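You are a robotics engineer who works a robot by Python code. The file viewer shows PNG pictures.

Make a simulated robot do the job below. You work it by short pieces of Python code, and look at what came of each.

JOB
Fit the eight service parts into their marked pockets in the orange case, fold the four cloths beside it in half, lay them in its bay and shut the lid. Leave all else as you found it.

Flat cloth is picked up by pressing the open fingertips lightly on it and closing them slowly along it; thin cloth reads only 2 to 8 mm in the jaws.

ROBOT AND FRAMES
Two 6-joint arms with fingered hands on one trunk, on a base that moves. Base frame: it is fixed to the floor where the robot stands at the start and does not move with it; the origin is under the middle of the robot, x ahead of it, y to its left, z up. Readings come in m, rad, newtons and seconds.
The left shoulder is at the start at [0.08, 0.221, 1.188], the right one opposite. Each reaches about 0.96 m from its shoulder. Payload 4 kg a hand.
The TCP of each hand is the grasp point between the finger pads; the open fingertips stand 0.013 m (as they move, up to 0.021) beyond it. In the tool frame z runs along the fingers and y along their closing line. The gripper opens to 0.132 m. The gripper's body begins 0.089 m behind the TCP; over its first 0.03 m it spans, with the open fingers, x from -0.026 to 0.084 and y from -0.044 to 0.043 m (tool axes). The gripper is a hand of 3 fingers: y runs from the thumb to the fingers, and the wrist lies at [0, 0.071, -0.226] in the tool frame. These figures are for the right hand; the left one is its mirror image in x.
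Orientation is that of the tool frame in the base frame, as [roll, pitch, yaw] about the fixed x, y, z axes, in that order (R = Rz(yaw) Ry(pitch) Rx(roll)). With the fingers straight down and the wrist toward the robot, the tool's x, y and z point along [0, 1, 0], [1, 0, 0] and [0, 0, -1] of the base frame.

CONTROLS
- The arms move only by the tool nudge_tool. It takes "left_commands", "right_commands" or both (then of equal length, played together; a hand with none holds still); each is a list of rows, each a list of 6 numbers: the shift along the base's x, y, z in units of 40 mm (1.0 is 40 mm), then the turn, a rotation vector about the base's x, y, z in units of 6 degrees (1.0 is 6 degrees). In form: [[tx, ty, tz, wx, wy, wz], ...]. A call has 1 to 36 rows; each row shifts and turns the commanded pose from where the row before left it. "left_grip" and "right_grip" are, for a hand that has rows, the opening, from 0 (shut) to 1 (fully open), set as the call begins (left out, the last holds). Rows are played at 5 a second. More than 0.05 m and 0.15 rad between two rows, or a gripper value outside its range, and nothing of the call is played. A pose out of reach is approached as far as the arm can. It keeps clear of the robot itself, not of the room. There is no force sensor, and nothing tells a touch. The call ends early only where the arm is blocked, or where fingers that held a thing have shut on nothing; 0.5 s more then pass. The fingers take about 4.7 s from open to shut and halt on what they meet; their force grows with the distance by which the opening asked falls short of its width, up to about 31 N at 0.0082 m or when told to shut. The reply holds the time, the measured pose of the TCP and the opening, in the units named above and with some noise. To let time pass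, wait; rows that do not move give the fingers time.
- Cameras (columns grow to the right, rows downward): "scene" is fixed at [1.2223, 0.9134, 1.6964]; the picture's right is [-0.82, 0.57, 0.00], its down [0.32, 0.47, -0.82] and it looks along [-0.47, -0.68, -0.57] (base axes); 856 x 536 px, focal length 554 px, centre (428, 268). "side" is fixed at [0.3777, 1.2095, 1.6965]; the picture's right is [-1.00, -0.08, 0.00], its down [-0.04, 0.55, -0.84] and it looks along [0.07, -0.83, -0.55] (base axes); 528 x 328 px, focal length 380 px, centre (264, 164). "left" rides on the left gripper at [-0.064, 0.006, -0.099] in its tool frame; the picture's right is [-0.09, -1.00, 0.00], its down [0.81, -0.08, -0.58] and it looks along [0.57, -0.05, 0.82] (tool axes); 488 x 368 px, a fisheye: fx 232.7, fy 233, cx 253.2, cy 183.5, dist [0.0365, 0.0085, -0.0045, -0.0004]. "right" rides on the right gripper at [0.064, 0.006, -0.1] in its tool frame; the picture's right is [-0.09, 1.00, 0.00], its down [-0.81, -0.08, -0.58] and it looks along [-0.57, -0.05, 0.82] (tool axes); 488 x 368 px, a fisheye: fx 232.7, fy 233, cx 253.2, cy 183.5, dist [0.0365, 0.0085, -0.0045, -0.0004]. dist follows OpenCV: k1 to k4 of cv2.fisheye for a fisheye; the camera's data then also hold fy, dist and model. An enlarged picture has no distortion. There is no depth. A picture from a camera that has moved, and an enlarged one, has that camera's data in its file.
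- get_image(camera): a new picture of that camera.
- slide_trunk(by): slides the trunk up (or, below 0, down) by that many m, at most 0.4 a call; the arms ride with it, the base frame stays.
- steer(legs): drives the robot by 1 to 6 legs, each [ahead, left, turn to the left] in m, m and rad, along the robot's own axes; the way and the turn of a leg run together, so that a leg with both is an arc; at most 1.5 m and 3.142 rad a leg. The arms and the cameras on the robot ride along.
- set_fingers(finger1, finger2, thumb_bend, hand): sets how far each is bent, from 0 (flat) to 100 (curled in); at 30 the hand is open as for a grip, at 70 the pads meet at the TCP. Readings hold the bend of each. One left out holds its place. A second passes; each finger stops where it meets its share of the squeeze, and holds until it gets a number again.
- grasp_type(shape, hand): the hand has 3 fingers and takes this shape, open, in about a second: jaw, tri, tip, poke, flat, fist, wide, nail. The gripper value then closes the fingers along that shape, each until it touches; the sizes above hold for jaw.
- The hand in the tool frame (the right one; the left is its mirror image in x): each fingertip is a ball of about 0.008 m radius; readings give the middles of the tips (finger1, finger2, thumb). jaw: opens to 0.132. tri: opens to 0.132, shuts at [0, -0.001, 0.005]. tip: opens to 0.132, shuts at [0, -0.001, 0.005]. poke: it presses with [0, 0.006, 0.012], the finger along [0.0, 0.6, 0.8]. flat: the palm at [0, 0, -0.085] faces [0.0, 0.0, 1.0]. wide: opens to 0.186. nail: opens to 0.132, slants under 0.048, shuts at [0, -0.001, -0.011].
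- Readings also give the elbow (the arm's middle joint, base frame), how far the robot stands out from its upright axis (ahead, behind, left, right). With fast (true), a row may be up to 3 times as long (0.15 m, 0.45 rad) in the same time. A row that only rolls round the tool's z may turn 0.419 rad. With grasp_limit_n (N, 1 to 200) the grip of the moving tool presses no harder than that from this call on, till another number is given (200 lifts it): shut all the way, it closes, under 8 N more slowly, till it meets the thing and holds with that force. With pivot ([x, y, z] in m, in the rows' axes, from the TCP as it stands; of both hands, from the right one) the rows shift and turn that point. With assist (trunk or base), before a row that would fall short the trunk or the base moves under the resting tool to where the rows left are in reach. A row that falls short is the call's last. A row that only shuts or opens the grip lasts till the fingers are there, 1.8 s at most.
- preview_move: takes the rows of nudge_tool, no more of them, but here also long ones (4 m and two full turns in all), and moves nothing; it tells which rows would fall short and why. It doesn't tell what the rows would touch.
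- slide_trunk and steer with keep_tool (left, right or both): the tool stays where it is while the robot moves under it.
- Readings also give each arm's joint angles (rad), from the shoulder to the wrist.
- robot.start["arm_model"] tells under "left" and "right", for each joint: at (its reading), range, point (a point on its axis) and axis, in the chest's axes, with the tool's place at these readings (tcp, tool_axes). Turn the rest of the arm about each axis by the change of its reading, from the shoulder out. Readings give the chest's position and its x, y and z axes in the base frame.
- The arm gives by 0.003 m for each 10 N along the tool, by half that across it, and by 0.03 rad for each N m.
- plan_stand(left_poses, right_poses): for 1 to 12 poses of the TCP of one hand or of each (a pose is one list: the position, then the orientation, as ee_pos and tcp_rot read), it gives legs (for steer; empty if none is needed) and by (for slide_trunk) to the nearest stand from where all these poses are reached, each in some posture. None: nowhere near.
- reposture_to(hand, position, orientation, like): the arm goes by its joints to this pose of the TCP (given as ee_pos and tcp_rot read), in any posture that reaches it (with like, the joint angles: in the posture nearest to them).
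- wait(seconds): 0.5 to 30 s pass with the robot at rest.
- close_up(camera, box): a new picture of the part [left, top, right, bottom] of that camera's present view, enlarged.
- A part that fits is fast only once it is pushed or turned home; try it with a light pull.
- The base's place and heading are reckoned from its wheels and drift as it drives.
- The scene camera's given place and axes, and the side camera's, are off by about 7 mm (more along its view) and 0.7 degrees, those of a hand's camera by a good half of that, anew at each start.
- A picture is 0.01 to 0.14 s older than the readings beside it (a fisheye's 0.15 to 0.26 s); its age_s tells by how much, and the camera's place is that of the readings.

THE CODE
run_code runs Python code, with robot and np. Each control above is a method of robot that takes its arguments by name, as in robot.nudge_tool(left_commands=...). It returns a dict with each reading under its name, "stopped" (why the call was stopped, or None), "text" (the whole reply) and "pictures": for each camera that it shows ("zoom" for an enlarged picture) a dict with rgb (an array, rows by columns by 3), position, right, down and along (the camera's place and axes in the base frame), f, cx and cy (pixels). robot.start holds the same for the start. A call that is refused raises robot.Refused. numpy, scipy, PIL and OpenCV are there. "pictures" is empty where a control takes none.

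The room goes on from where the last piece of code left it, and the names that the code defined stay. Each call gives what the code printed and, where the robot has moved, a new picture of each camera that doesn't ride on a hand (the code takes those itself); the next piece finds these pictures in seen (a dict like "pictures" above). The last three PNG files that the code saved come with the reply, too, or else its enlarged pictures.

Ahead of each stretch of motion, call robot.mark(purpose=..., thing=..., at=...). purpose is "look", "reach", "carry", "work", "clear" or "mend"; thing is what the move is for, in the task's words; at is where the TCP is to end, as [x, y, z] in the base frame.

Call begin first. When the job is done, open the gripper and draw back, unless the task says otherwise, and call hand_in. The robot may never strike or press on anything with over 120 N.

Request:
begin()

```text
The code runs in /workdir/runs/start0.
t: 0.0
left_ee_pos: [0.6885, 0.4431, 0.657]
left_tcp_rot: [2.669, -0.165, 1.611]
left_finger_gap: 0.1318
left_shape: jaw
left_bend: [30.0, 30.0, 30.0]
left_fingertips: [[-0.0121, 0.0737, 0.0052], [0.012, 0.074, 0.0048], [0.0001, -0.0749, 0.0041]]
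left_joint angles: [0.311, 0.634, 0.0, 0.993, -0.22, -1.796, -0.281]
left_elbow: [0.32, 0.298, 0.908]
right_ee_pos: [0.2096, -0.2678, 1.3143]
right_tcp_rot: [-3.138, 0.0, 1.571]
right_finger_gap: 0.1318
right_shape: jaw
right_bend: [30.0, 30.0, 30.0]
right_fingertips: [[0.0125, 0.074, 0.0046], [-0.0118, 0.0737, 0.005], [-0.0005, -0.075, 0.0036]]
right_joint angles: [0.236, 1.614, 0.0, 2.157, 0.155, 1.824, -0.143]
right_elbow: [0.443, -0.308, 1.242]
trunk travel left (down, up): [-0.44, 0.4]
robot x, y, heading: [-0.0003, 0.0029, -0.003]
stands out: [0.77, 0.29, 0.46, 0.37]
chest position: [0.0037, 0.0002, 1.1876]
chest axes: [[1.0, 0.0, -0.0031], [0.0, 1.0, -0.0002], [0.0031, 0.0002, 1.0]]
at 0 s; pictures: scene, side
```

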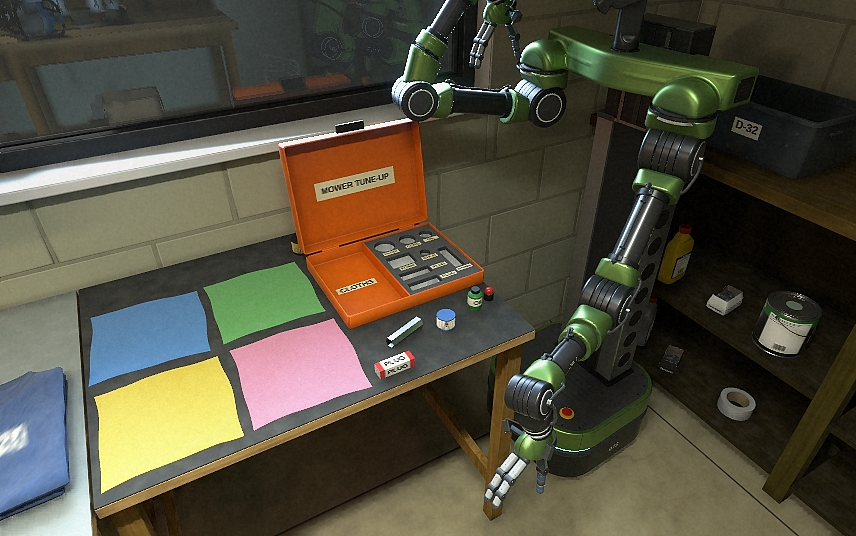

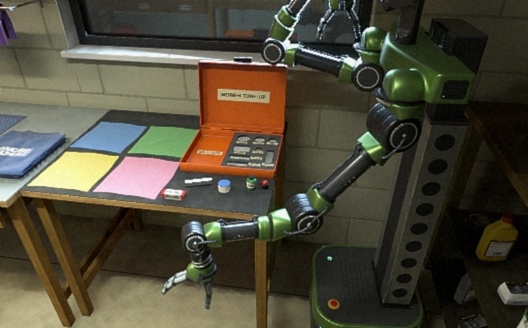

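```python
import numpy as np, json
from PIL import Image
print(robot.start.keys())
print(robot.start['arm_model'])
for k,v in robot.start['pictures'].items():
    print(k,{a:b for a,b in v.items() if a!='rgb'})
def save(p,name):
    Image.fromarray(p['rgb']).save(name)
r=robot.close_up(camera='scene',box=[340,200,520,320]); save(r['pictures']['zoom'],'a.png'); Z1=r['pictures']['zoom']
print({a:b for a,b in Z1.items() if a!='rgb'}, Z1['rgb'].shape)
r=robot.close_up(camera='scene',box=[360,270,540,390]); save(r['pictures']['zoom'],'b.png'); Z2=r['pictures']['zoom']
r=robot.close_up(camera='side',box=[150,110,300,210]); save(r['pictures']['zoom'],'c.png'); Z3=r['pictures']['zoom']
```

```text
dict_keys(['stopped', 'text', 't', 'left_ee_pos', 'left_tcp_rot', 'left_finger_gap', 'left_shape', 'left_bend', 'left_fingertips', 'left_joint angles', 'left_elbow', 'right_ee_pos', 'right_tcp_rot', 'right_finger_gap', 'right_shape', 'right_bend', 'right_fingertips', 'right_joint angles', 'right_elbow', 'trunk travel left (down, up)', 'robot x, y, heading', 'stands out', 'chest position', 'chest axes', 'pictures', 'arm_model'])
{'left': {'at': [0.31049, 0.63321, 0.0, 0.99362, -0.22061, -1.79612, -0.2817], 'range': [[-1.8675, 1.8675], [-1.15192, 2.16421], [0.0, 0.0], [0.03491, 2.56563], [-2.86234, 2.86234], [-2.00713, 2.00713], [-3.00197, 3.00197]], 'point': [[0.076, 0.2206, 0.104], [0.0763, 0.2206, 0.0004], [0.1399, 0.241, -0.0901], [0.3176, 0.2978, -0.2787], [0.4237, 0.3319, -0.3101], [0.6448, 0.4028, -0.2964], [0.6291, 0.4134, -0.3638]], 'axis': [[-0.0031, -0.0002, 1.0], [0.3056, -0.9522, 0.0008], [0.0, 0.0, 0.0], [0.3056, -0.9522, 0.0008], [-0.9505, -0.3051, -0.059], [0.3105, -0.9253, -0.2177], [0.2239, -0.1513, 0.9628]], 'slides': [False, False, False, False, False, False, False],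 'tcp': [0.6844, 0.4428, -0.526], 'tool_axes': [[-0.0415, 0.9855, 0.1646], [0.8899, -0.0385, 0.4546], [0.4543, 0.1653, -0.8754]]}, 'right': {'at': [0.23632, 1.6146, 0.0, 2.15793, 0.15586, 1.823, -0.14294], 'range': [[-1.8675, 1.8675], [-1.15192, 2.16421], [0.0, 0.0], [0.03491, 2.56563], [-2.86234, 2.86234], [-2.00713, 2.00713], [-3.00197, 3.00197]], 'point': [[0.076, -0.2211, 0.1039], [0.0763, -0.221, 0.0003], [0.1855, -0.2474, 0.0056], [0.4387, -0.3084, 0.0558], [0.4054, -0.3005, 0.1665], [0.2714, -0.2684, 0.3538], [0.2266, -0.2683, 0.3001]], 'axis': [[0.0031, 0.0002, -1.0], [-0.2342, -0.9722, -0.0009], [0.0, 0.0, 0.0], [-0.2342, -0.9722, -0.0009], [-0.5761, 0.138, 0.8057], [-0.1098, -0.9898, 0.0911], [-0.6406, 0.0004, -0.7679]], 'slides': [False, False, False, False, False, False, False], 'tcp': [0.2014, -0.2683, 0.128], 'tool_axes': [[0.0004, 1.0, 0.0002], [1.0, -0.0004, 0.0029], [0.0029, 0.0002, -1.0]]}}
scene {'position': array([1.2223, 0.9134, 1.6964]), 'right': array([-0.8246,  0.5657,  0.    ]), 'down': array([ 0.3218,  0.4692, -0.8224]), 'along': array([-0.4652, -0.6782, -0.5689]), 'f': 554.5, 'cx': 428.0, 'cy': 268.0, 'age_s': 0.067}
right {'position': array([ 0.215 , -0.2035,  1.4137]), 'right': array([ 0.9957, -0.0931, -0.0032]), 'down': array([-0.0741, -0.8132,  0.5773]), 'along': array([-0.0563, -0.5746, -0.8166]), 'f': 232.7, 'cx': 253.2, 'cy': 183.5, 'fy': 233.0, 'dist': array([ 0.0365,  0.0085, -0.0045, -0.0004]), 'model': 'fisheye', 'age_s': 0.23}
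left {'position': array([0.6509, 0.3636, 0.7365]), 'right': array([-0.8852, -0.0543, -0.4621]), 'down': array([-0.3588,  0.7119,  0.6037]), 'along': array([ 0.2962,  0.7002, -0.6496]), 'f': 232.7, 'cx': 253.2, 'cy': 183.5, 'fy': 233.0, 'dist': array([ 0.0365,  0.0085, -0.0045, -0.0004]), 'model': 'fisheye', 'age_s': 0.224}
side {'position': array([0.3777, 1.2095, 1.6965]), 'right': array([-0.9969, -0.0783,  0.    ]), 'down': array([-0.043 ,  0.5478, -0.8355]), 'along': array([ 0.0654, -0.8329, -0.5495]), 'f': 380.5, 'cx': 264.0, 'cy': 164.0, 'age_s': 0.061}
{'position': array([1.2223, 0.9134, 1.6964]), 'right': array([-0.8246,  0.5657,  0.    ]), 'down': array([ 0.3218,  0.4692, -0.8224]), 'along': array([-0.4652, -0.6782, -0.5689]), 'f': 2476.9, 'cx': 419.1, 'cy': 303.7, 'age_s': 0.067} (536, 856, 3)
at 0 s; pictures: a.png, b.png, c.png
```

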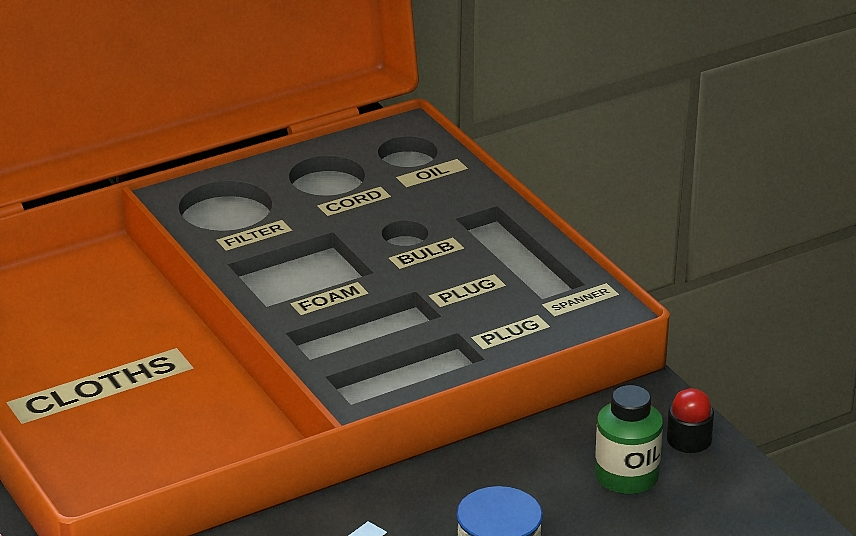

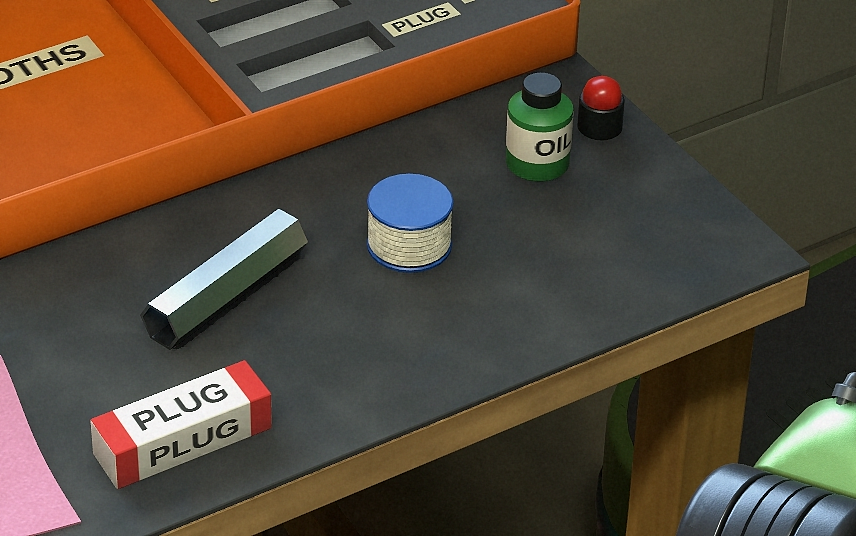

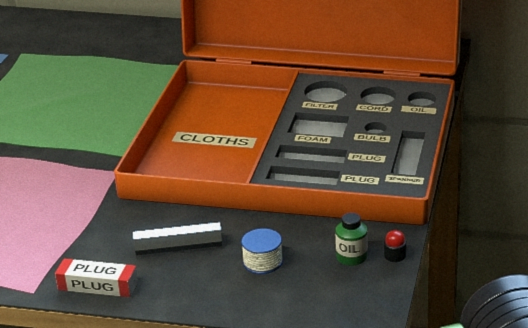

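```python
r=robot.close_up(camera='scene',box=[600,200,856,460]); save(r['pictures']['zoom'],'a.png')
r=robot.close_up(camera='scene',box=[240,90,480,270]); save(r['pictures']['zoom'],'b.png')
r=robot.close_up(camera='side',box=[0,40,300,230]); save(r['pictures']['zoom'],'c.png')
```

```text
at 0 s; pictures: a.png, b.png, c.png
```

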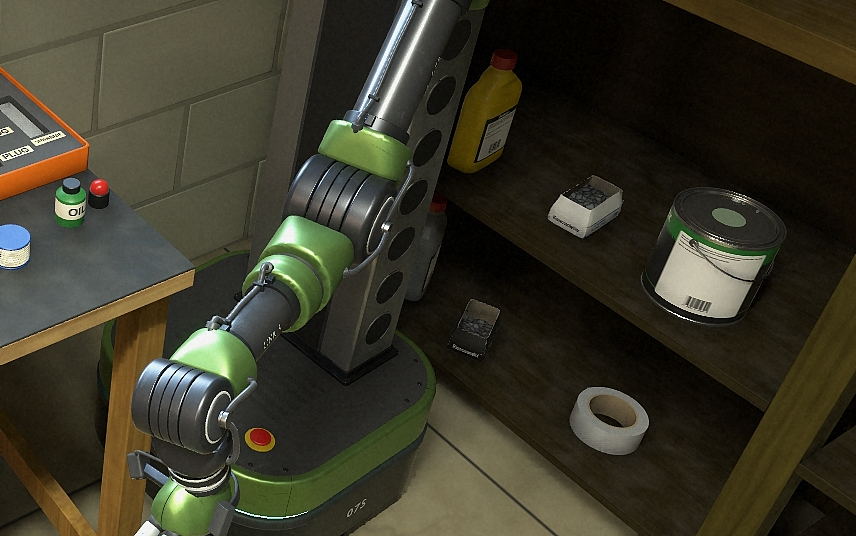

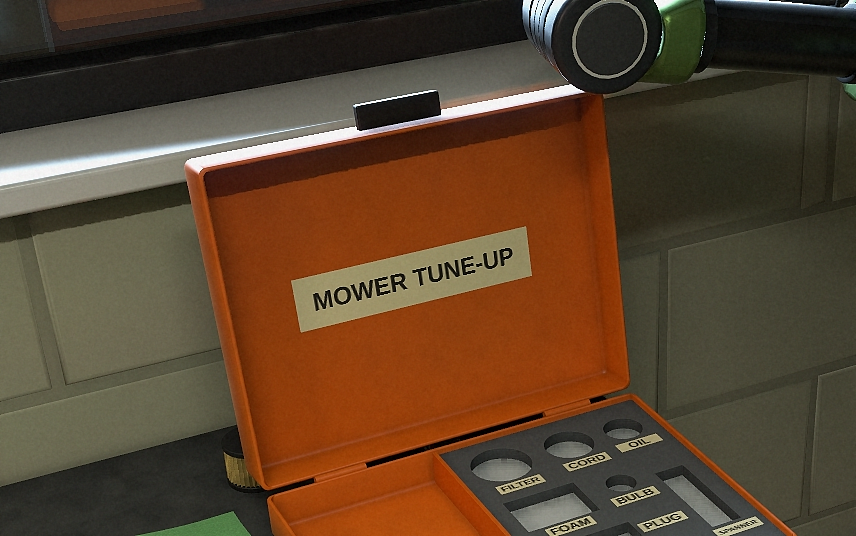

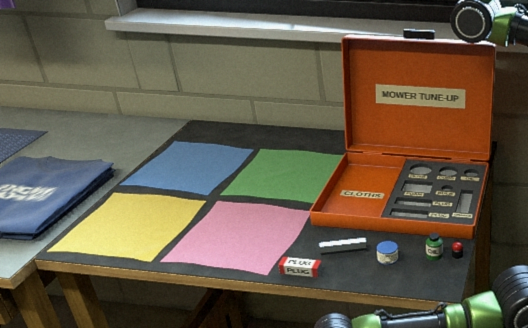

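```python
for c in ['left','right']:
    r=robot.get_image(camera=c); p=r['pictures'][c]; Image.fromarray(p['rgb']).resize((976,736),Image.LANCZOS).save(c+'.png')
r=robot.close_up(camera='side',box=[350,100,528,328]); save(r['pictures']['zoom'],'c.png')
```

```text
at 0 s; pictures: left.png, right.png, c.png
```

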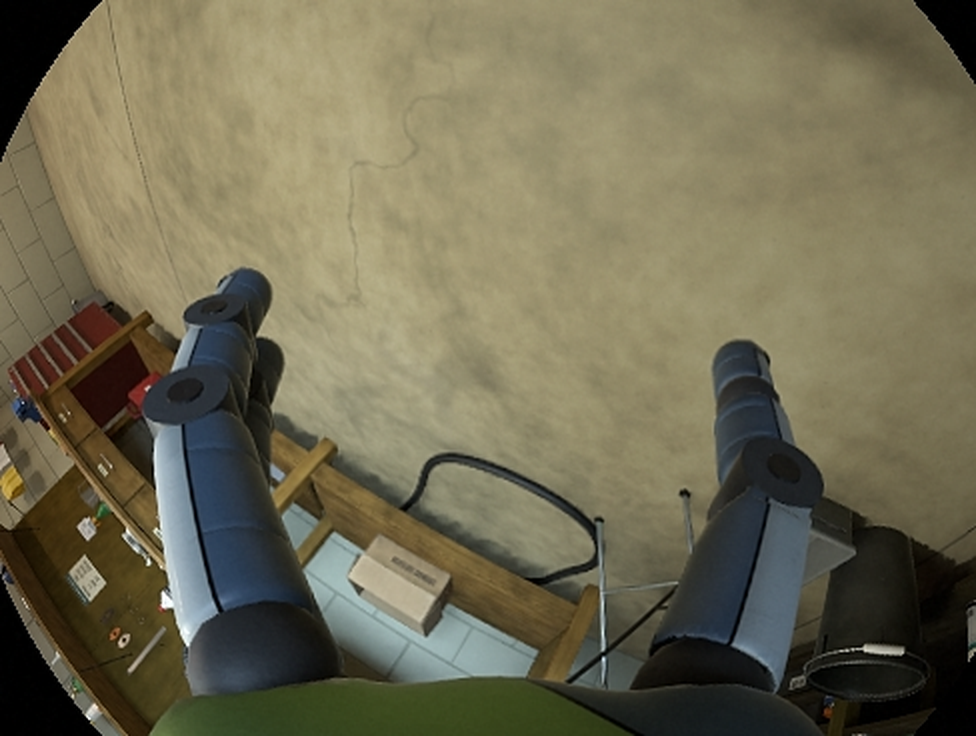

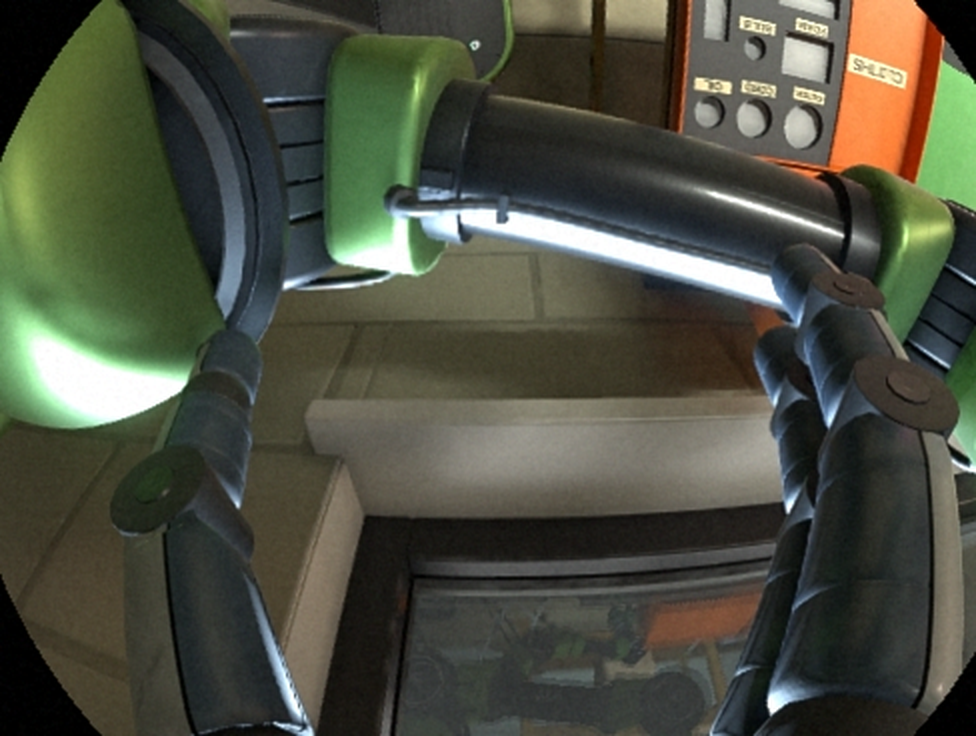

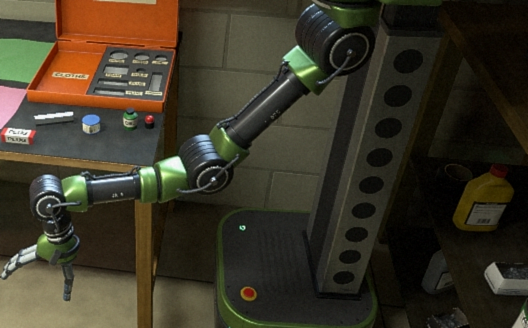

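```python
import cv2
def ray(p,u,v):
    if p.get('model')=='fisheye':
        K=np.array([[p['f'],0,p['cx']],[0,p['fy'],p['cy']],[0,0,1.]])
        xy=cv2.fisheye.undistortPoints(np.array([[[u,v]]],float),K,np.array(p['dist'],float)).ravel()
    else:
        xy=((u-p['cx'])/p['f'],(v-p['cy'])/p.get('fy',p['f']))
    d=np.array(p['right'])*xy[0]+np.array(p['down'])*xy[1]+np.array(p['along'])
    return np.array(p['position'],float),d/np.linalg.norm(d)
def onz(p,u,v,z):
    o,d=ray(p,u,v); return o+d*(z-o[2])/d[2]
def tri(*obs):
    A=np.zeros((3,3));b=np.zeros(3);rs=[]
    for p,u,v in obs:
        o,d=ray(p,u,v);M=np.eye(3)-np.outer(d,d);A+=M;b+=M@o;rs.append((o,M))
    x=np.linalg.solve(A,b)
    return x,[float(np.linalg.norm(M@(x-o))) for o,M in rs]
def proj(p,X):
    X=np.atleast_2d(np.array(X,float))-np.array(p['position'])
    c=np.stack([X@np.array(p['right']),X@np.array(p['down']),X@np.array(p['along'])],1)
    if p.get('model')=='fisheye':
        r=np.hypot(c[:,0],c[:,1]);th=np.arctan2(r,c[:,2]);k=p['dist']
        td=th*(1+k[0]*th**2+k[1]*th**4+k[2]*th**6+k[3]*th**8)
        return np.stack([p['f']*td*c[:,0]/r+p['cx'],p['fy']*td*c[:,1]/r+p['cy']],1)
    return np.stack([p['f']*c[:,0]/c[:,2]+p['cx'],p.get('fy',p['f'])*c[:,1]/c[:,2]+p['cy']],1)
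np.set_printoptions(precision=4,suppress=True,linewidth=150)
def zoom(cam,box,name=None):
    p=robot.close_up(camera=cam,box=[int(b) for b in box])['pictures']['zoom']
    if name: save(p,name)
    return p
S0=robot.start['pictures']['scene'];D0=robot.start['pictures']['side'];R0=robot.start['pictures']['right']
for n,a,b in [('case FR',(483,268),(277,169)),('case FL',(347,315),(180,159)),('tableFR',(535,330),(274,221)),('yellow',(102,493),(27,185)),('blue',(91,318),(101,122)),('lid tl',(279,144),(199,62)),('lid tr',(416,121),(287,66)),('pink',(372,387),(153,200)),('bulb',(489,290),(265,181))]:
    print(n,tri((S0,*a),(D0,*b)))
Za=zoom('scene',[250,200,370,280],'a.png')
Zb=zoom('side',[170,30,320,140],'b.png')
Zc=zoom('right',[280,60,440,200],'c.png')
```

```text
case FR (array([0.424 , 0.0034, 0.8728]), [0.006513135276282896, 0.006513135276283132])
case FL (array([ 0.8102, -0.0232,  0.879 ]), [0.009276604943083999, 0.009276604943083923])
tableFR (array([0.4216, 0.2097, 0.7985]), [0.0015522202190823514, 0.0015522202190820888])
yellow (array([1.3649, 0.1255, 0.8352]), [0.004005783676591661, 0.004005783676591912])
blue (array([ 1.3087, -0.3981,  0.8386]), [0.002627596086789042, 0.002627596086788979])
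lid tl (array([ 0.7848, -0.3829,  1.1614]), [0.0012394133581350817, 0.0012394133581352855])
lid tr (array([ 0.404 , -0.339 ,  1.1624]), [0.004925128729411995, 0.004925128729411545])
pink (array([0.8594, 0.1765, 0.836 ]), [0.0033772353339020806, 0.003377235333902179])
bulb (array([0.465 , 0.0778, 0.8658]), [0.007871998946844745, 0.007871998946844943])
at 0 s; pictures: a.png, b.png, c.png
```

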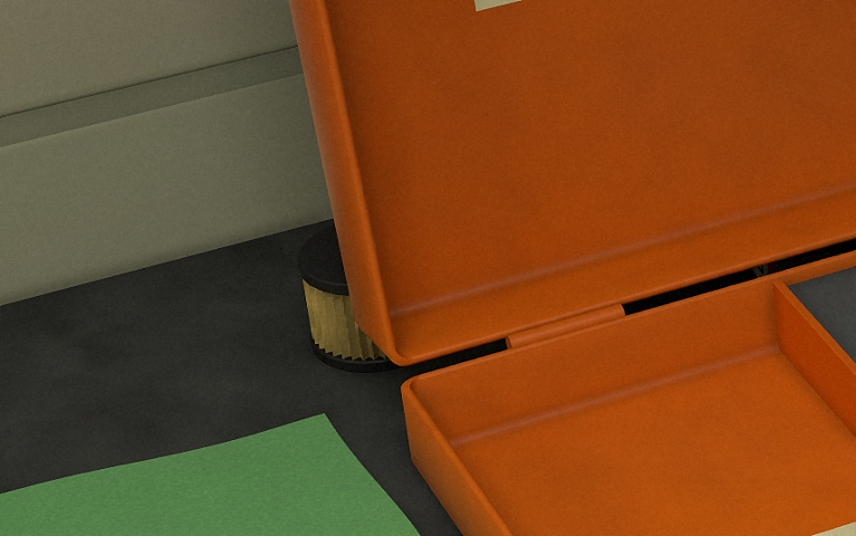

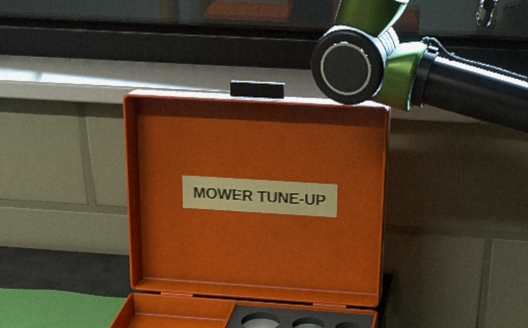

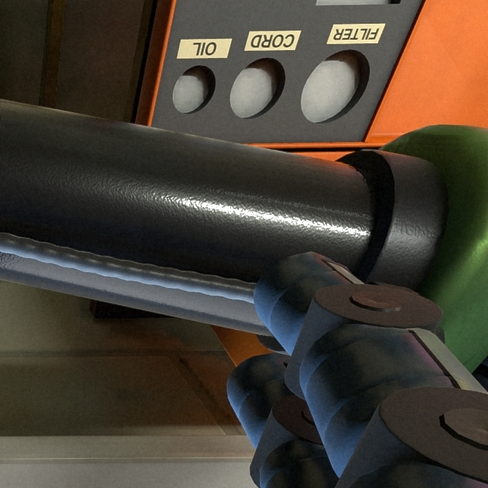

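```python
ZS1=zoom('scene',[270,110,500,340],'a.png')
ZD1=zoom('side',[165,50,305,200],'b.png')
Zg=zoom('scene',[320,215,420,260],'c.png')
for z in (ZS1,ZD1): print({a:b for a,b in z.items() if a!='rgb'}, z['rgb'].shape)
import os,sys; print(os.getcwd(), sys.version)
```

```text
{'position': array([1.2223, 0.9134, 1.6964]), 'right': array([-0.8246,  0.5657,  0.    ]), 'down': array([ 0.3218,  0.4692, -0.8224]), 'along': array([-0.4652, -0.6782, -0.5689]), 'f': 1292.3, 'cx': 528.2, 'cy': 368.2, 'age_s': 0.067} (536, 856, 3)
{'position': array([0.3777, 1.2095, 1.6965]), 'right': array([-0.9969, -0.0783,  0.    ]), 'down': array([-0.043 ,  0.5478, -0.8355]), 'along': array([ 0.0654, -0.8329, -0.5495]), 'f': 832.1, 'cx': 327.4, 'cy': 249.3, 'age_s': 0.061} (328, 528, 3)
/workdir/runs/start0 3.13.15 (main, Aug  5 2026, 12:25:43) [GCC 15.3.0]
at 0 s; pictures: a.png, b.png, c.png
```

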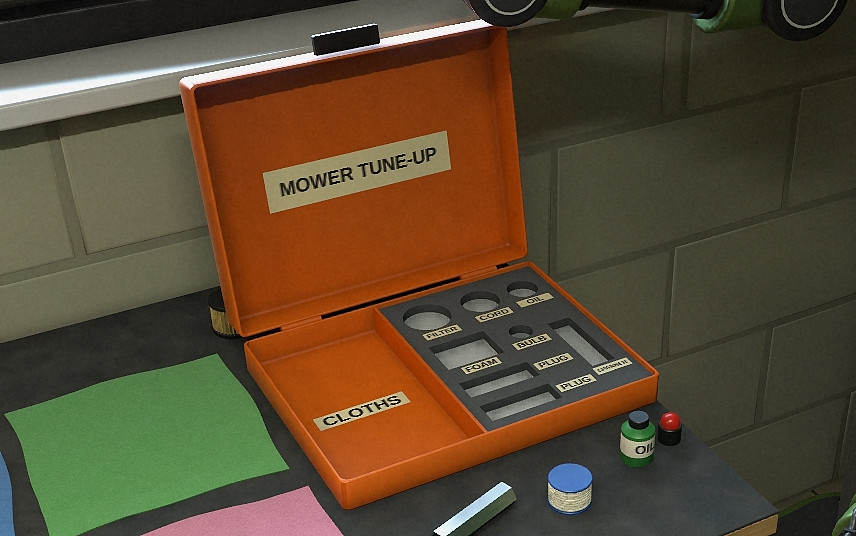

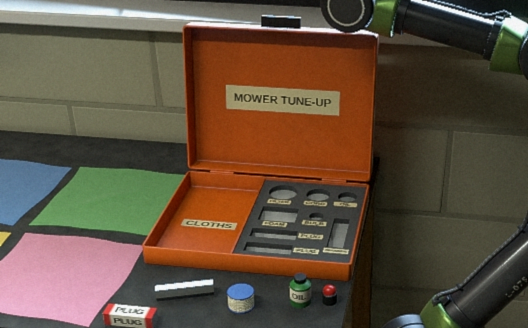

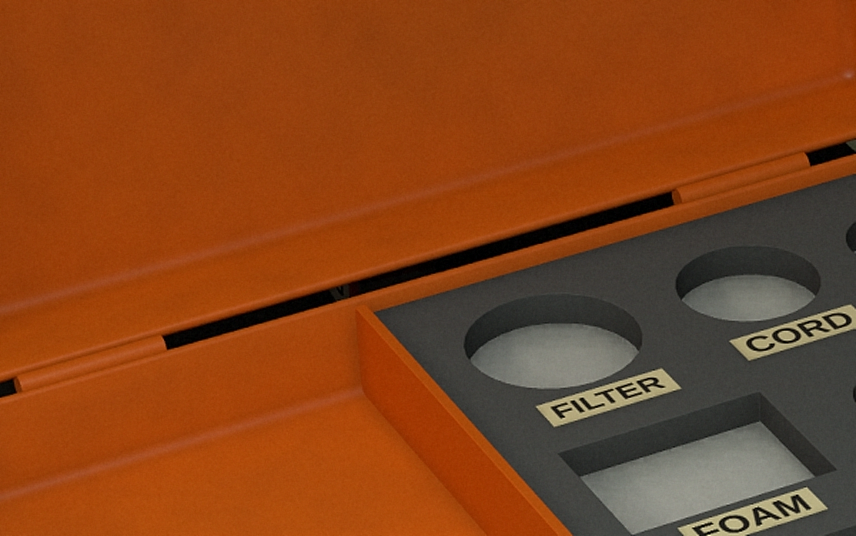

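```python
from scipy.spatial.transform import Rotation as Ro
from scipy.optimize import least_squares
AM=robot.start['arm_model']
def fk(hand,q,chest_p,chest_R,allp=False):
    m=AM[hand];R=np.eye(3);t=np.zeros(3);pts=[]
    for i in range(7):
        pt=np.array(m['point'][i]);pts.append(chest_p+chest_R@(R@pt+t))
        if i==2: continue
        ax=np.array(m['axis'][i]);ax=ax/np.linalg.norm(ax)
        Ri=Ro.from_rotvec(ax*(q[i]-m['at'][i])).as_matrix()
        t=t+R@(pt-Ri@pt);R=R@Ri
    p=chest_p+chest_R@(R@np.array(m['tcp'])+t)
    Rt=chest_R@R@np.array(m['tool_axes']).T
    return (p,Rt,np.array(pts)) if allp else (p,Rt)
def rot(rpy): return Ro.from_euler('xyz',rpy).as_matrix()
def rpy(R): return Ro.from_matrix(R).as_euler('xyz')
st=robot.start
for h in ('left','right'):
    p,R,pts=fk(h,st[h+'_joint angles'],np.array(st['chest position']),np.array(st['chest axes']).T,True)
    print(h,p,st[h+'_ee_pos'],rpy(R),st[h+'_tcp_rot']);print(pts)
    print('in tool',(pts-p)@R)
for n,uv in [('tblBL',(77,290)),('tblFL',(96,508)),('tblFR',(535,330)),('back mid',(290,235))]:
    print(n,onz(S0,*uv,0.825))
for n,uv in [('tblBL',(107,109)),('tblFL',(21,190)),('tblFR',(274,221)),('back mid',(197,117)),('BR',(286,121))]:
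    print(n,onz(D0,*uv,0.825))
print('filter',onz(Za,350,345,0.825),onz(Za,315,345,0.825))
print('plug',onz(Zg,340,290,0.85),onz(Zg,340,290,0.83))
for n,a,b in [('hinge L',(281,328),(203,171)),('hinge L2',(321,317),(230,173)),('hinge R',(461,277),(320,179)),('hingeR2',(495,267),(348,181)),('latch tl',(312,37),(262,15)),('latch tr',(378,26),(301,16)),('lbl tl',(263,173),(226,85)),('lbl br',(451,170),(339,117)),('lid tl',(188,86),(187,26)),('lid tr',(505,26),(376,35)),('FL',(343,483),(143,246)),('FR',(657,374),(353,263)),('BL',(245,342),(189,172)),('BR',(530,262),(369,183))]:
    print(n,tri((ZS1,*a),(ZD1,*b)))
```

```text
left [0.6867 0.4432 0.6597] [0.6885, 0.4431, 0.657] [ 2.6652 -0.1649  1.6135] [2.669, -0.165, 1.611]
[[0.08   0.2208 1.2913]
 [0.08   0.2208 1.1877]
 [0.1434 0.2412 1.0971]
 [0.3206 0.2981 0.9081]
 [0.4266 0.3323 0.8763]
 [0.6477 0.4033 0.8894]
 [0.6318 0.4138 0.822 ]]
in tool [[-0.0899 -0.2466 -0.8647]
 [-0.1069 -0.2934 -0.7739]
 [-0.1043 -0.2787 -0.6624]
 [-0.0868 -0.2084 -0.4072]
 [-0.0628 -0.1296 -0.3258]
 [ 0.      0.0707 -0.2256]
 [ 0.      0.0257 -0.172 ]]
right [ 0.2059 -0.2679  1.3151] [0.2096, -0.2678, 1.3143] [-3.141  -0.0008  1.5702] [-3.138, 0.0, 1.571]
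[[ 0.08   -0.2209  1.2913]
 [ 0.08   -0.2208  1.1877]
 [ 0.1892 -0.2472  1.1926]
 [ 0.4426 -0.3081  1.2419]
 [ 0.4098 -0.3002  1.3527]
 [ 0.2767 -0.2682  1.5407]
 [ 0.2317 -0.268   1.4871]]
in tool [[ 0.047  -0.1259  0.0239]
 [ 0.047  -0.1259  0.1275]
 [ 0.0207 -0.0166  0.1225]
 [-0.0401  0.2368  0.073 ]
 [-0.0321  0.2039 -0.0378]
 [-0.      0.0707 -0.2256]
 [ 0.      0.0257 -0.172 ]]
tblBL [ 1.323  -0.5608  0.825 ]
tblFL [1.3804 0.1466 0.825 ]
tblFR [0.4465 0.2322 0.825 ]
back mid [ 0.7545 -0.5059  0.825 ]
tblBL [ 1.3594 -0.5789  0.825 ]
tblFL [1.3821 0.1385 0.825 ]
tblFR [0.42   0.2369 0.825 ]
back mid [ 0.8586 -0.5221  0.825 ]
BR [ 0.4019 -0.5128  0.825 ]
filter [ 0.7709 -0.4062  0.825 ] [ 0.7834 -0.4147  0.825 ]
plug [ 0.6127 -0.3246  0.85  ] [ 0.5983 -0.3538  0.83  ]
hinge L (array([ 0.7506, -0.2769,  0.8918]), [0.0023906486644544303, 0.002390648664454651])
hinge L2 (array([ 0.6966, -0.2843,  0.8846]), [0.003260189077573708, 0.003260189077573826])
hinge R (array([ 0.5101, -0.2728,  0.8835]), [0.004373306700707704, 0.004373306700707918])
hingeR2 (array([ 0.4538, -0.2824,  0.8754]), [0.0050178174912410955, 0.005017817491240868])
latch tl (array([ 0.6305, -0.3768,  1.1837]), [0.0044225622864049186, 0.004422562286404893])
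latch tr (array([ 0.5532, -0.365 ,  1.1858]), [0.0060215647351698105, 0.006021564735169876])
lbl tl (array([ 0.7103, -0.3722,  1.0397]), [0.003650955204760877, 0.0036509552047608996])
lbl br (array([ 0.4767, -0.3434,  0.9904]), [0.0033694170538787894, 0.003369417053878877])
lid tl (array([ 0.7805, -0.3763,  1.1596]), [0.003122148248484681, 0.0031221482484847614])
lid tr (array([ 0.407 , -0.3243,  1.1671]), [0.005121427283169024, 0.005121427283169085])
FL (array([ 0.8097, -0.0169,  0.8711]), [0.00533223464549133, 0.005332234645491323])
FR (array([0.4287, 0.0104, 0.871 ]), [0.0068208335239664675, 0.006820833523966268])
BL (array([ 0.7868, -0.3011,  0.8741]), [0.0033720139735071157, 0.0033720139735071582])
BR (array([ 0.4109, -0.2669,  0.8786]), [0.007232765956667641, 0.007232765956667702])
at 0 s; pictures: none, as the robot has not moved
```

```python
ZS2=zoom('scene',[0,100,320,300],'a.png')
ZD2=zoom('side',[40,20,220,130],'b.png')
ZD3=zoom('side',[250,30,400,130],'c.png')
```

```text
at 0 s; pictures: a.png, b.png, c.png
```

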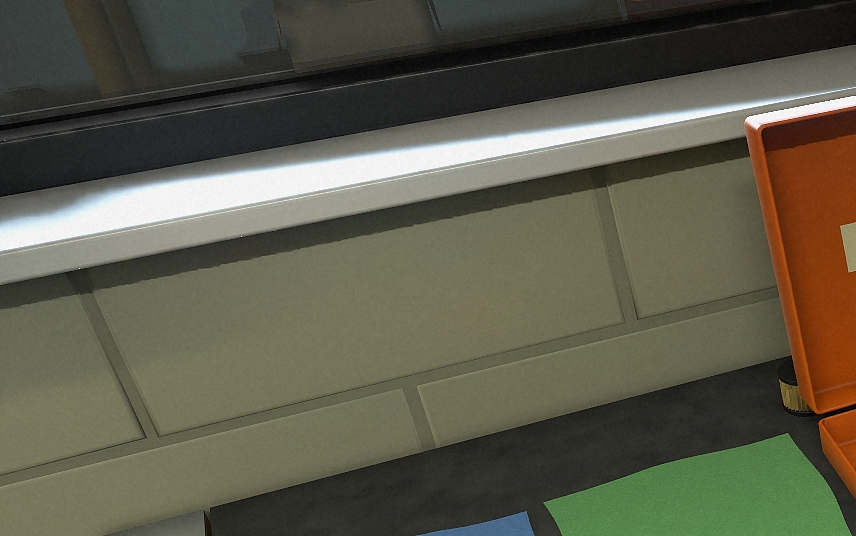

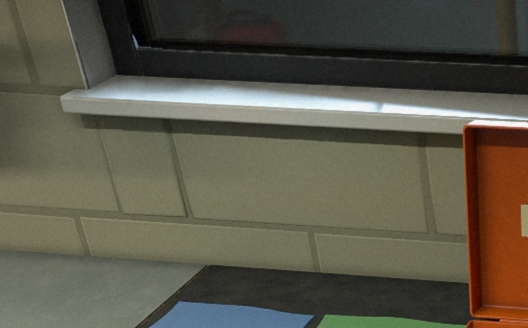

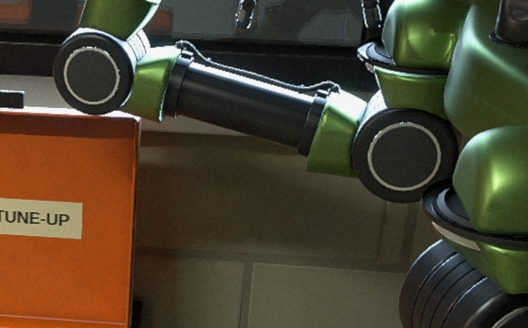

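```python
for n,a,b in [('j1',(632,326),(431,236)),('j2',(153,442),(191,220)),('j3',(410,382),(311,229)),('tblBL',(208,508),(206,265))]:
    print(n,tri((ZS2,*a),(ZD2,*b)))
def plane(p,a,b):
    o,d1=ray(p,*a);_,d2=ray(p,*b);n=np.cross(d1,d2);return n/np.linalg.norm(n),o
def hitplane(p,uv,n,o):
    c,d=ray(p,*uv);return c+d*((o-c)@n)/(d@n)
n,o=plane(R0,(160,200),(370,197))
for uv in [(0,251),(400,180),(745,113)]:
    print('sill top edge',hitplane(ZS2,uv,n,o))
n,o=plane(ZD2,(64,98),(460,120))
for uv in [(0,251),(400,180),(745,113)]:
    print('sill top edge',hitplane(ZS2,uv,n,o))
print(hitplane(R0,(160,208),n,o),hitplane(R0,(370,208),n,o))
```

```text
j1 (array([ 0.8987, -0.5127,  0.9198]), [0.0041802815479462805, 0.004180281547946312])
j2 (array([ 1.3388, -0.5565,  0.9166]), [0.0033810806687659357, 0.0033810806687660593])
j3 (array([ 1.1161, -0.5359,  0.9153]), [0.0040905109111542175, 0.004090510911154437])
tblBL (array([ 1.319 , -0.5346,  0.8427]), [0.0018442350282070214, 0.0018442350282070355])
sill top edge [ 1.3776 -0.5145  1.1404]
sill top edge [ 1.0744 -0.4994  1.131 ]
sill top edge [ 0.7538 -0.4763  1.1298]
sill top edge [ 1.375  -0.491   1.1495]
sill top edge [ 1.0863 -0.3854  1.1766]
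sill top edge [ 0.788  -0.3747  1.1712]
[ 0.0286 -0.444   1.1248] [ 0.3991 -0.4803  1.1237]
at 0 s; pictures: none, as the robot has not moved
```

```python
lib='''
import numpy as np
from scipy.spatial.transform import Rotation as Ro
def rv(ax,a):
    x,y,z=ax;c=np.cos(a);s=np.sin(a);C=1-c
    return np.array([[c+x*x*C,x*y*C-z*s,x*z*C+y*s],[y*x*C+z*s,c+y*y*C,y*z*C-x*s],[z*x*C-y*s,z*y*C+x*s,c+z*z*C]])
'''
exec(lib)
_M={}
for h in AM:
    m=AM[h];ax=np.array(m['axis']);n=np.linalg.norm(ax,axis=1);n[2]=1
    U,_,Vt=np.linalg.svd(np.array(m['tool_axes']).T)
    _M[h]=(np.array(m['point']),ax/n[:,None],np.array(m['at']),np.array(m['tcp']),U@Vt,np.array(m['range']))
def fkj(h,q,ch):
    P,A,at,tcp,TR,rg=_M[h];cp,cR=ch
    R=cR.copy();t=cp.copy();pts=np.zeros((7,3));axs=np.zeros((7,3))
    for i in range(7):
        pts[i]=R@P[i]+t;axs[i]=R@A[i]
        if i==2: continue
        Ri=rv(A[i],q[i]-at[i]);t=t+R@(P[i]-Ri@P[i]);R=R@Ri
    return R@tcp+t,R@TR,pts,axs
def ik(h,p,R,q0,ch,it=60):
    q=np.array(q0,float);rg=_M[h][5]
    for k in range(it):
        pp,RR,pts,axs=fkj(h,q,ch)
        e=np.r_[p-pp,0.3*Ro.from_matrix(R@RR.T).as_rotvec()]
        if np.linalg.norm(e)<1e-4: break
        J=np.vstack([np.cross(axs,pp-pts).T,0.3*axs.T])
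        dq=J.T@np.linalg.solve(J@J.T+1e-4*np.eye(6),e)
        mx=np.abs(dq).max()
        if mx>0.4:dq*=0.4/mx
        q=np.clip(q+dq,rg[:,0],rg[:,1])
    return q,float(np.linalg.norm(e))
def ikall(h,p,R,ch,n=14):
    rg=_M[h][5];rs=np.random.RandomState(0);out=[]
    for k in range(n):
        q,e=ik(h,np.array(p,float),R,rs.uniform(rg[:,0],rg[:,1])*0.8,ch)
        if e<1e-3 and not any(np.abs(q-o).max()<0.05 for o in out): out.append(q)
    return out
def chest(s): return np.array(s['chest position'],float),np.array(s['chest axes'],float).T
def chest_at(x,y,th,z): return np.array([x+0.004*np.cos(th),y+0.004*np.sin(th),z]),rv([0,0,1],th)
def down(ydeg,tilt=0,tdeg=0):
    # fingers down, tool y along heading ydeg; then the finger direction leans by tilt toward heading tdeg
    a=np.radians(ydeg);y=np.array([np.cos(a),np.sin(a),0]);z=np.array([0,0,-1.]);R=np.stack([np.cross(y,z),y,z],1)
    b=np.radians(tdeg);return rv([np.sin(b),-np.cos(b),0],np.radians(tilt))@R
ch=chest(st)
for h in ('left','right'):
  for p in [(0.78,0.175,0.85),(0.465,0.08,0.86),(0.455,-0.225,0.89),(0.57,-0.04,0.88)]:
    for yd in (0,90,180,270):
        print(h,p,yd,[np.round(q,2).tolist() for q in ikall(h,p,down(yd),ch,10)])
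```

```text
left (0.78, 0.175, 0.85) 0 []
left (0.78, 0.175, 0.85) 90 [[0.04, 1.14, 0.0, 0.57, -2.44, 1.7, -1.51], [0.04, 1.14, 0.0, 0.57, 0.7, -1.7, 1.63]]
left (0.78, 0.175, 0.85) 180 []
left (0.78, 0.175, 0.85) 270 [[-0.17, 1.23, 0.0, 0.38, 2.45, 1.71, 1.67], [-0.16, 1.23, 0.0, 0.38, -0.69, -1.71, -1.47]]
left (0.465, 0.08, 0.86) 0 []
left (0.465, 0.08, 0.86) 90 []
left (0.465, 0.08, 0.86) 180 [[-0.42, 0.21, 0.0, 2.31, 2.86, 1.86, 0.25], [-0.42, 0.21, 0.0, 2.31, -0.28, -1.86, -2.89]]
left (0.465, 0.08, 0.86) 270 []
left (0.455, -0.225, 0.89) 0 []
left (0.455, -0.225, 0.89) 90 [[-0.79, 0.64, 0.0, 1.68, -2.66, 1.76, -0.55], [-0.79, 0.64, 0.0, 1.68, 0.48, -1.76, 2.59]]
left (0.455, -0.225, 0.89) 180 [[-0.97, 0.66, 0.0, 1.64, 2.56, 1.82, 0.69], [-0.97, 0.66, 0.0, 1.64, -0.58, -1.82, -2.46]]
left (0.455, -0.225, 0.89) 270 []
left (0.57, -0.04, 0.88) 0 []
left (0.57, -0.04, 0.88) 90 [[-0.37, 0.61, 0.0, 1.7, -2.45, 1.92, -0.82], [-0.37, 0.61, 0.0, 1.7, 0.69, -1.92, 2.32]]
left (0.57, -0.04, 0.88) 180 [[-0.56, 0.55, 0.0, 1.82, 2.79, 1.74, 0.38], [-0.56, 0.55, 0.0, 1.82, -0.35, -1.74, -2.76]]
left (0.57, -0.04, 0.88) 270 []
right (0.78, 0.175, 0.85) 0 []
right (0.78, 0.175, 0.85) 90 []
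right (0.78, 0.175, 0.85) 180 []
right (0.78, 0.175, 0.85) 270 []
right (0.465, 0.08, 0.86) 0 []
right (0.465, 0.08, 0.86) 90 []
right (0.465, 0.08, 0.86) 180 [[-0.76, 0.39, 0.0, 2.02, 2.66, 1.84, 0.5], [-0.76, 0.39, 0.0, 2.02, -0.48, -1.84, -2.64]]
right (0.465, 0.08, 0.86) 270 [[-0.54, 0.42, 0.0, 1.97, -2.52, 1.91, -0.67], [-0.54, 0.42, 0.0, 1.97, 0.63, -1.91, 2.47]]
right (0.455, -0.225, 0.89) 0 []
right (0.455, -0.225, 0.89) 90 []
right (0.455, -0.225, 0.89) 180 []
right (0.455, -0.225, 0.89) 270 []
right (0.57, -0.04, 0.88) 0 []
right (0.57, -0.04, 0.88) 90 []
right (0.57, -0.04, 0.88) 180 [[-0.41, 0.47, 0.0, 1.96, -0.26, -1.77, -2.87]]
right (0.57, -0.04, 0.88) 270 []
at 0 s; pictures: none, as the robot has not moved
```

```python
ZS3=zoom('scene',[80,300,680,536],'a.png')
ZD4=zoom('side',[0,150,300,328],'b.png')
ZD5=zoom('side',[230,180,470,328],'c.png')
```

```text
at 0 s; pictures: a.png, b.png, c.png
```

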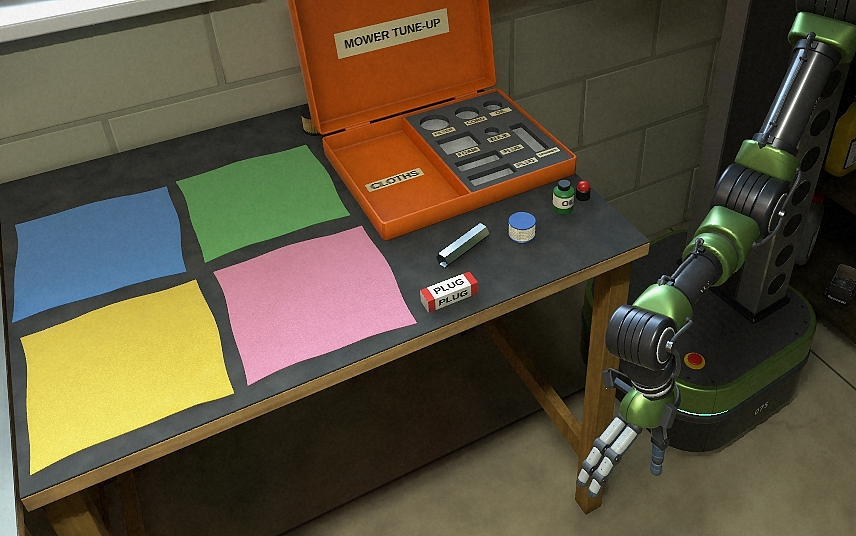

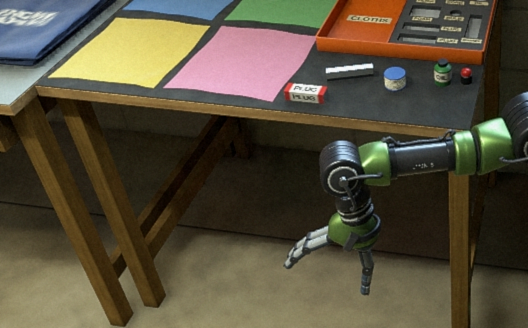

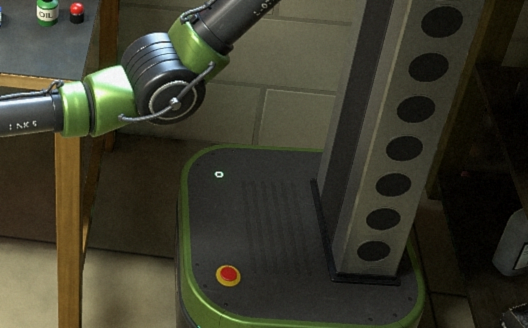

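```python
print('estop',tri((S0,567,412),(ZD5,228,273)))
for n,uv in [('front',(183,220)),('far',(260,146)),('back',(424,290)),('col fl',(333,272)),('col bl',(400,276)),('col fr',(314,182))]: print(n,onz(ZD5,*uv,0.31))
for n,uv in [('leg',(150,305)),('leg2',(120,323))]: print(n,onz(ZD4,*uv,0))
print('legFR',onz(ZS3,590,511,0))
def best(h,p,R,ch):
    s=ikall(h,p,R,ch,8)
    if not s: return None
    rg=_M[h][5]
    mg=lambda q:min(np.delete(np.minimum(q-rg[:,0],rg[:,1]-q),2))
    return max(s,key=mg)
for cz in (1.3,1.4,1.5):
  ch=chest_at(0,0,0,cz);print('chest',cz)
  for h in ('left','right'):
    for p in [(0.78,0.175,0.85),(0.465,0.08,0.86),(0.455,-0.225,0.89),(0.57,-0.04,0.88),(0.57,-0.235,0.88)]:
        o=[]
        for yd in (0,90,180,270):
            q=best(h,p,down(yd),ch); o.append('%d:%s'%(yd,'-' if q is None else '(%.2f %.2f)'%(q[3],q[5])))
        print(' ',h,p,o)
```

```text
estop (array([0.1642, 0.1627, 0.2987]), [0.009614431845157125, 0.009614431845157095])
front [0.2455 0.0377 0.31  ]
far [ 0.0647 -0.1871  0.31  ]
back [-0.2061  0.1687  0.31  ]
col fl [-0.0409  0.1414  0.31  ]
col bl [-0.1682  0.1405  0.31  ]
col fr [-0.0406 -0.0878  0.31  ]
leg [1.3727 0.0945 0.    ]
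leg2 [1.4296 0.1564 0.    ]
legFR [0.4694 0.1928 0.    ]
chest 1.3
  left (0.78, 0.175, 0.85) ['0:-', '90:-', '180:-', '270:-']
  left (0.465, 0.08, 0.86) ['0:-', '90:(2.02 -1.89)', '180:(2.16 -1.51)', '270:-']
  left (0.455, -0.225, 0.89) ['0:-', '90:(1.57 -1.53)', '180:(1.53 -1.60)', '270:-']
  left (0.57, -0.04, 0.88) ['0:-', '90:(1.57 -1.71)', '180:(1.70 -1.48)', '270:-']
  left (0.57, -0.235, 0.88) ['0:-', '90:(1.09 -1.39)', '180:(1.11 -1.36)', '270:-']
  right (0.78, 0.175, 0.85) ['0:-', '90:-', '180:-', '270:-']
  right (0.465, 0.08, 0.86) ['0:-', '90:-', '180:(1.88 -1.56)', '270:(1.83 -1.67)']
  right (0.455, -0.225, 0.89) ['0:-', '90:-', '180:-', '270:-']
  right (0.57, -0.04, 0.88) ['0:-', '90:-', '180:(1.84 -1.49)', '270:(1.67 -1.82)']
  right (0.57, -0.235, 0.88) ['0:-', '90:-', '180:-', '270:-']
chest 1.4
  left (0.78, 0.175, 0.85) ['0:-', '90:-', '180:-', '270:-']
  left (0.465, 0.08, 0.86) ['0:-', '90:(1.81 -1.67)', '180:(1.95 -1.22)', '270:-']
  left (0.455, -0.225, 0.89) ['0:-', '90:(1.38 -1.30)', '180:(1.34 -1.38)', '270:-']
  left (0.57, -0.04, 0.88) ['0:-', '90:(1.38 -1.50)', '180:(1.51 -1.23)', '270:(1.04 -2.01)']
  left (0.57, -0.235, 0.88) ['0:-', '90:(0.81 -1.15)', '180:(0.84 -1.12)', '270:-']
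  right (0.78, 0.175, 0.85) ['0:-', '90:-', '180:-', '270:-']
  right (0.465, 0.08, 0.86) ['0:-', '90:-', '180:(1.67 -1.31)', '270:(1.63 -1.44)']
  right (0.455, -0.225, 0.89) ['0:-', '90:(1.92 -1.96)', '180:-', '270:(1.91 -1.98)']
  right (0.57, -0.04, 0.88) ['0:-', '90:(1.26 -2.00)', '180:(1.65 -1.22)', '270:(1.47 -1.62)']
  right (0.57, -0.235, 0.88) ['0:-', '90:(1.51 -1.84)', '180:-', '270:(1.50 -1.87)']
chest 1.5
  left (0.78, 0.175, 0.85) ['0:-', '90:-', '180:-', '270:-']
  left (0.465, 0.08, 0.86) ['0:-', '90:(1.53 -1.45)', '180:(1.67 -0.94)', '270:(1.37 -1.86)']
  left (0.455, -0.225, 0.89) ['0:-', '90:(1.07 -1.04)', '180:(1.02 -1.13)', '270:-']
  left (0.57, -0.04, 0.88) ['0:-', '90:(1.06 -1.27)', '180:(1.22 -0.96)', '270:(0.55 -1.69)']
  left (0.57, -0.235, 0.88) ['0:-', '90:-', '180:-', '270:-']
  right (0.78, 0.175, 0.85) ['0:-', '90:-', '180:-', '270:-']
  right (0.465, 0.08, 0.86) ['0:(0.84 -1.94)', '90:(0.92 -1.88)', '180:(1.38 -1.06)', '270:(1.33 -1.20)']
  right (0.455, -0.225, 0.89) ['0:-', '90:(1.66 -1.75)', '180:-', '270:(1.65 -1.76)']
  right (0.57, -0.04, 0.88) ['0:(0.58 -1.95)', '90:(0.91 -1.75)', '180:(1.37 -0.95)', '270:(1.18 -1.39)']
  right (0.57, -0.235, 0.88) ['0:-', '90:(1.22 -1.62)', '180:-', '270:(1.20 -1.65)']
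at 0 s; pictures: none, as the robot has not moved
```

```python
PS=zoom('scene',[352,218,492,306],'a.png')
PD=zoom('side',[210,122,298,177],'b.png')
PR=zoom('right',[330,0,440,100],'c.png')
for z in (PS,PD,PR): print({a:b for a,b in z.items() if a!='rgb'}, z['rgb'].shape)
```

```text
{'position': array([1.2223, 0.9134, 1.6964]), 'right': array([-0.8246,  0.5657,  0.    ]), 'down': array([ 0.3218,  0.4692, -0.8224]), 'along': array([-0.4652, -0.6782, -0.5689]), 'f': 3377.6, 'cx': 464.5, 'cy': 304.5, 'age_s': 0.067} (536, 856, 3)
{'position': array([0.3777, 1.2095, 1.6965]), 'right': array([-0.9969, -0.0783,  0.    ]), 'down': array([-0.043 ,  0.5478, -0.8355]), 'along': array([ 0.0654, -0.8329, -0.5495]), 'f': 2269.4, 'cx': 323.6, 'cy': 250.5, 'age_s': 0.061} (328, 528, 3)
{'position': array([ 0.215 , -0.2035,  1.4137]), 'right': array([ 0.9957, -0.0931, -0.0032]), 'down': array([-0.0741, -0.8132,  0.5773]), 'along': array([-0.0563, -0.5746, -0.8166]), 'f': 505.4, 'cx': -179.6, 'cy': 668.5, 'age_s': 0.23} (488, 488, 3)
at 0 s; pictures: a.png, b.png, c.png
```

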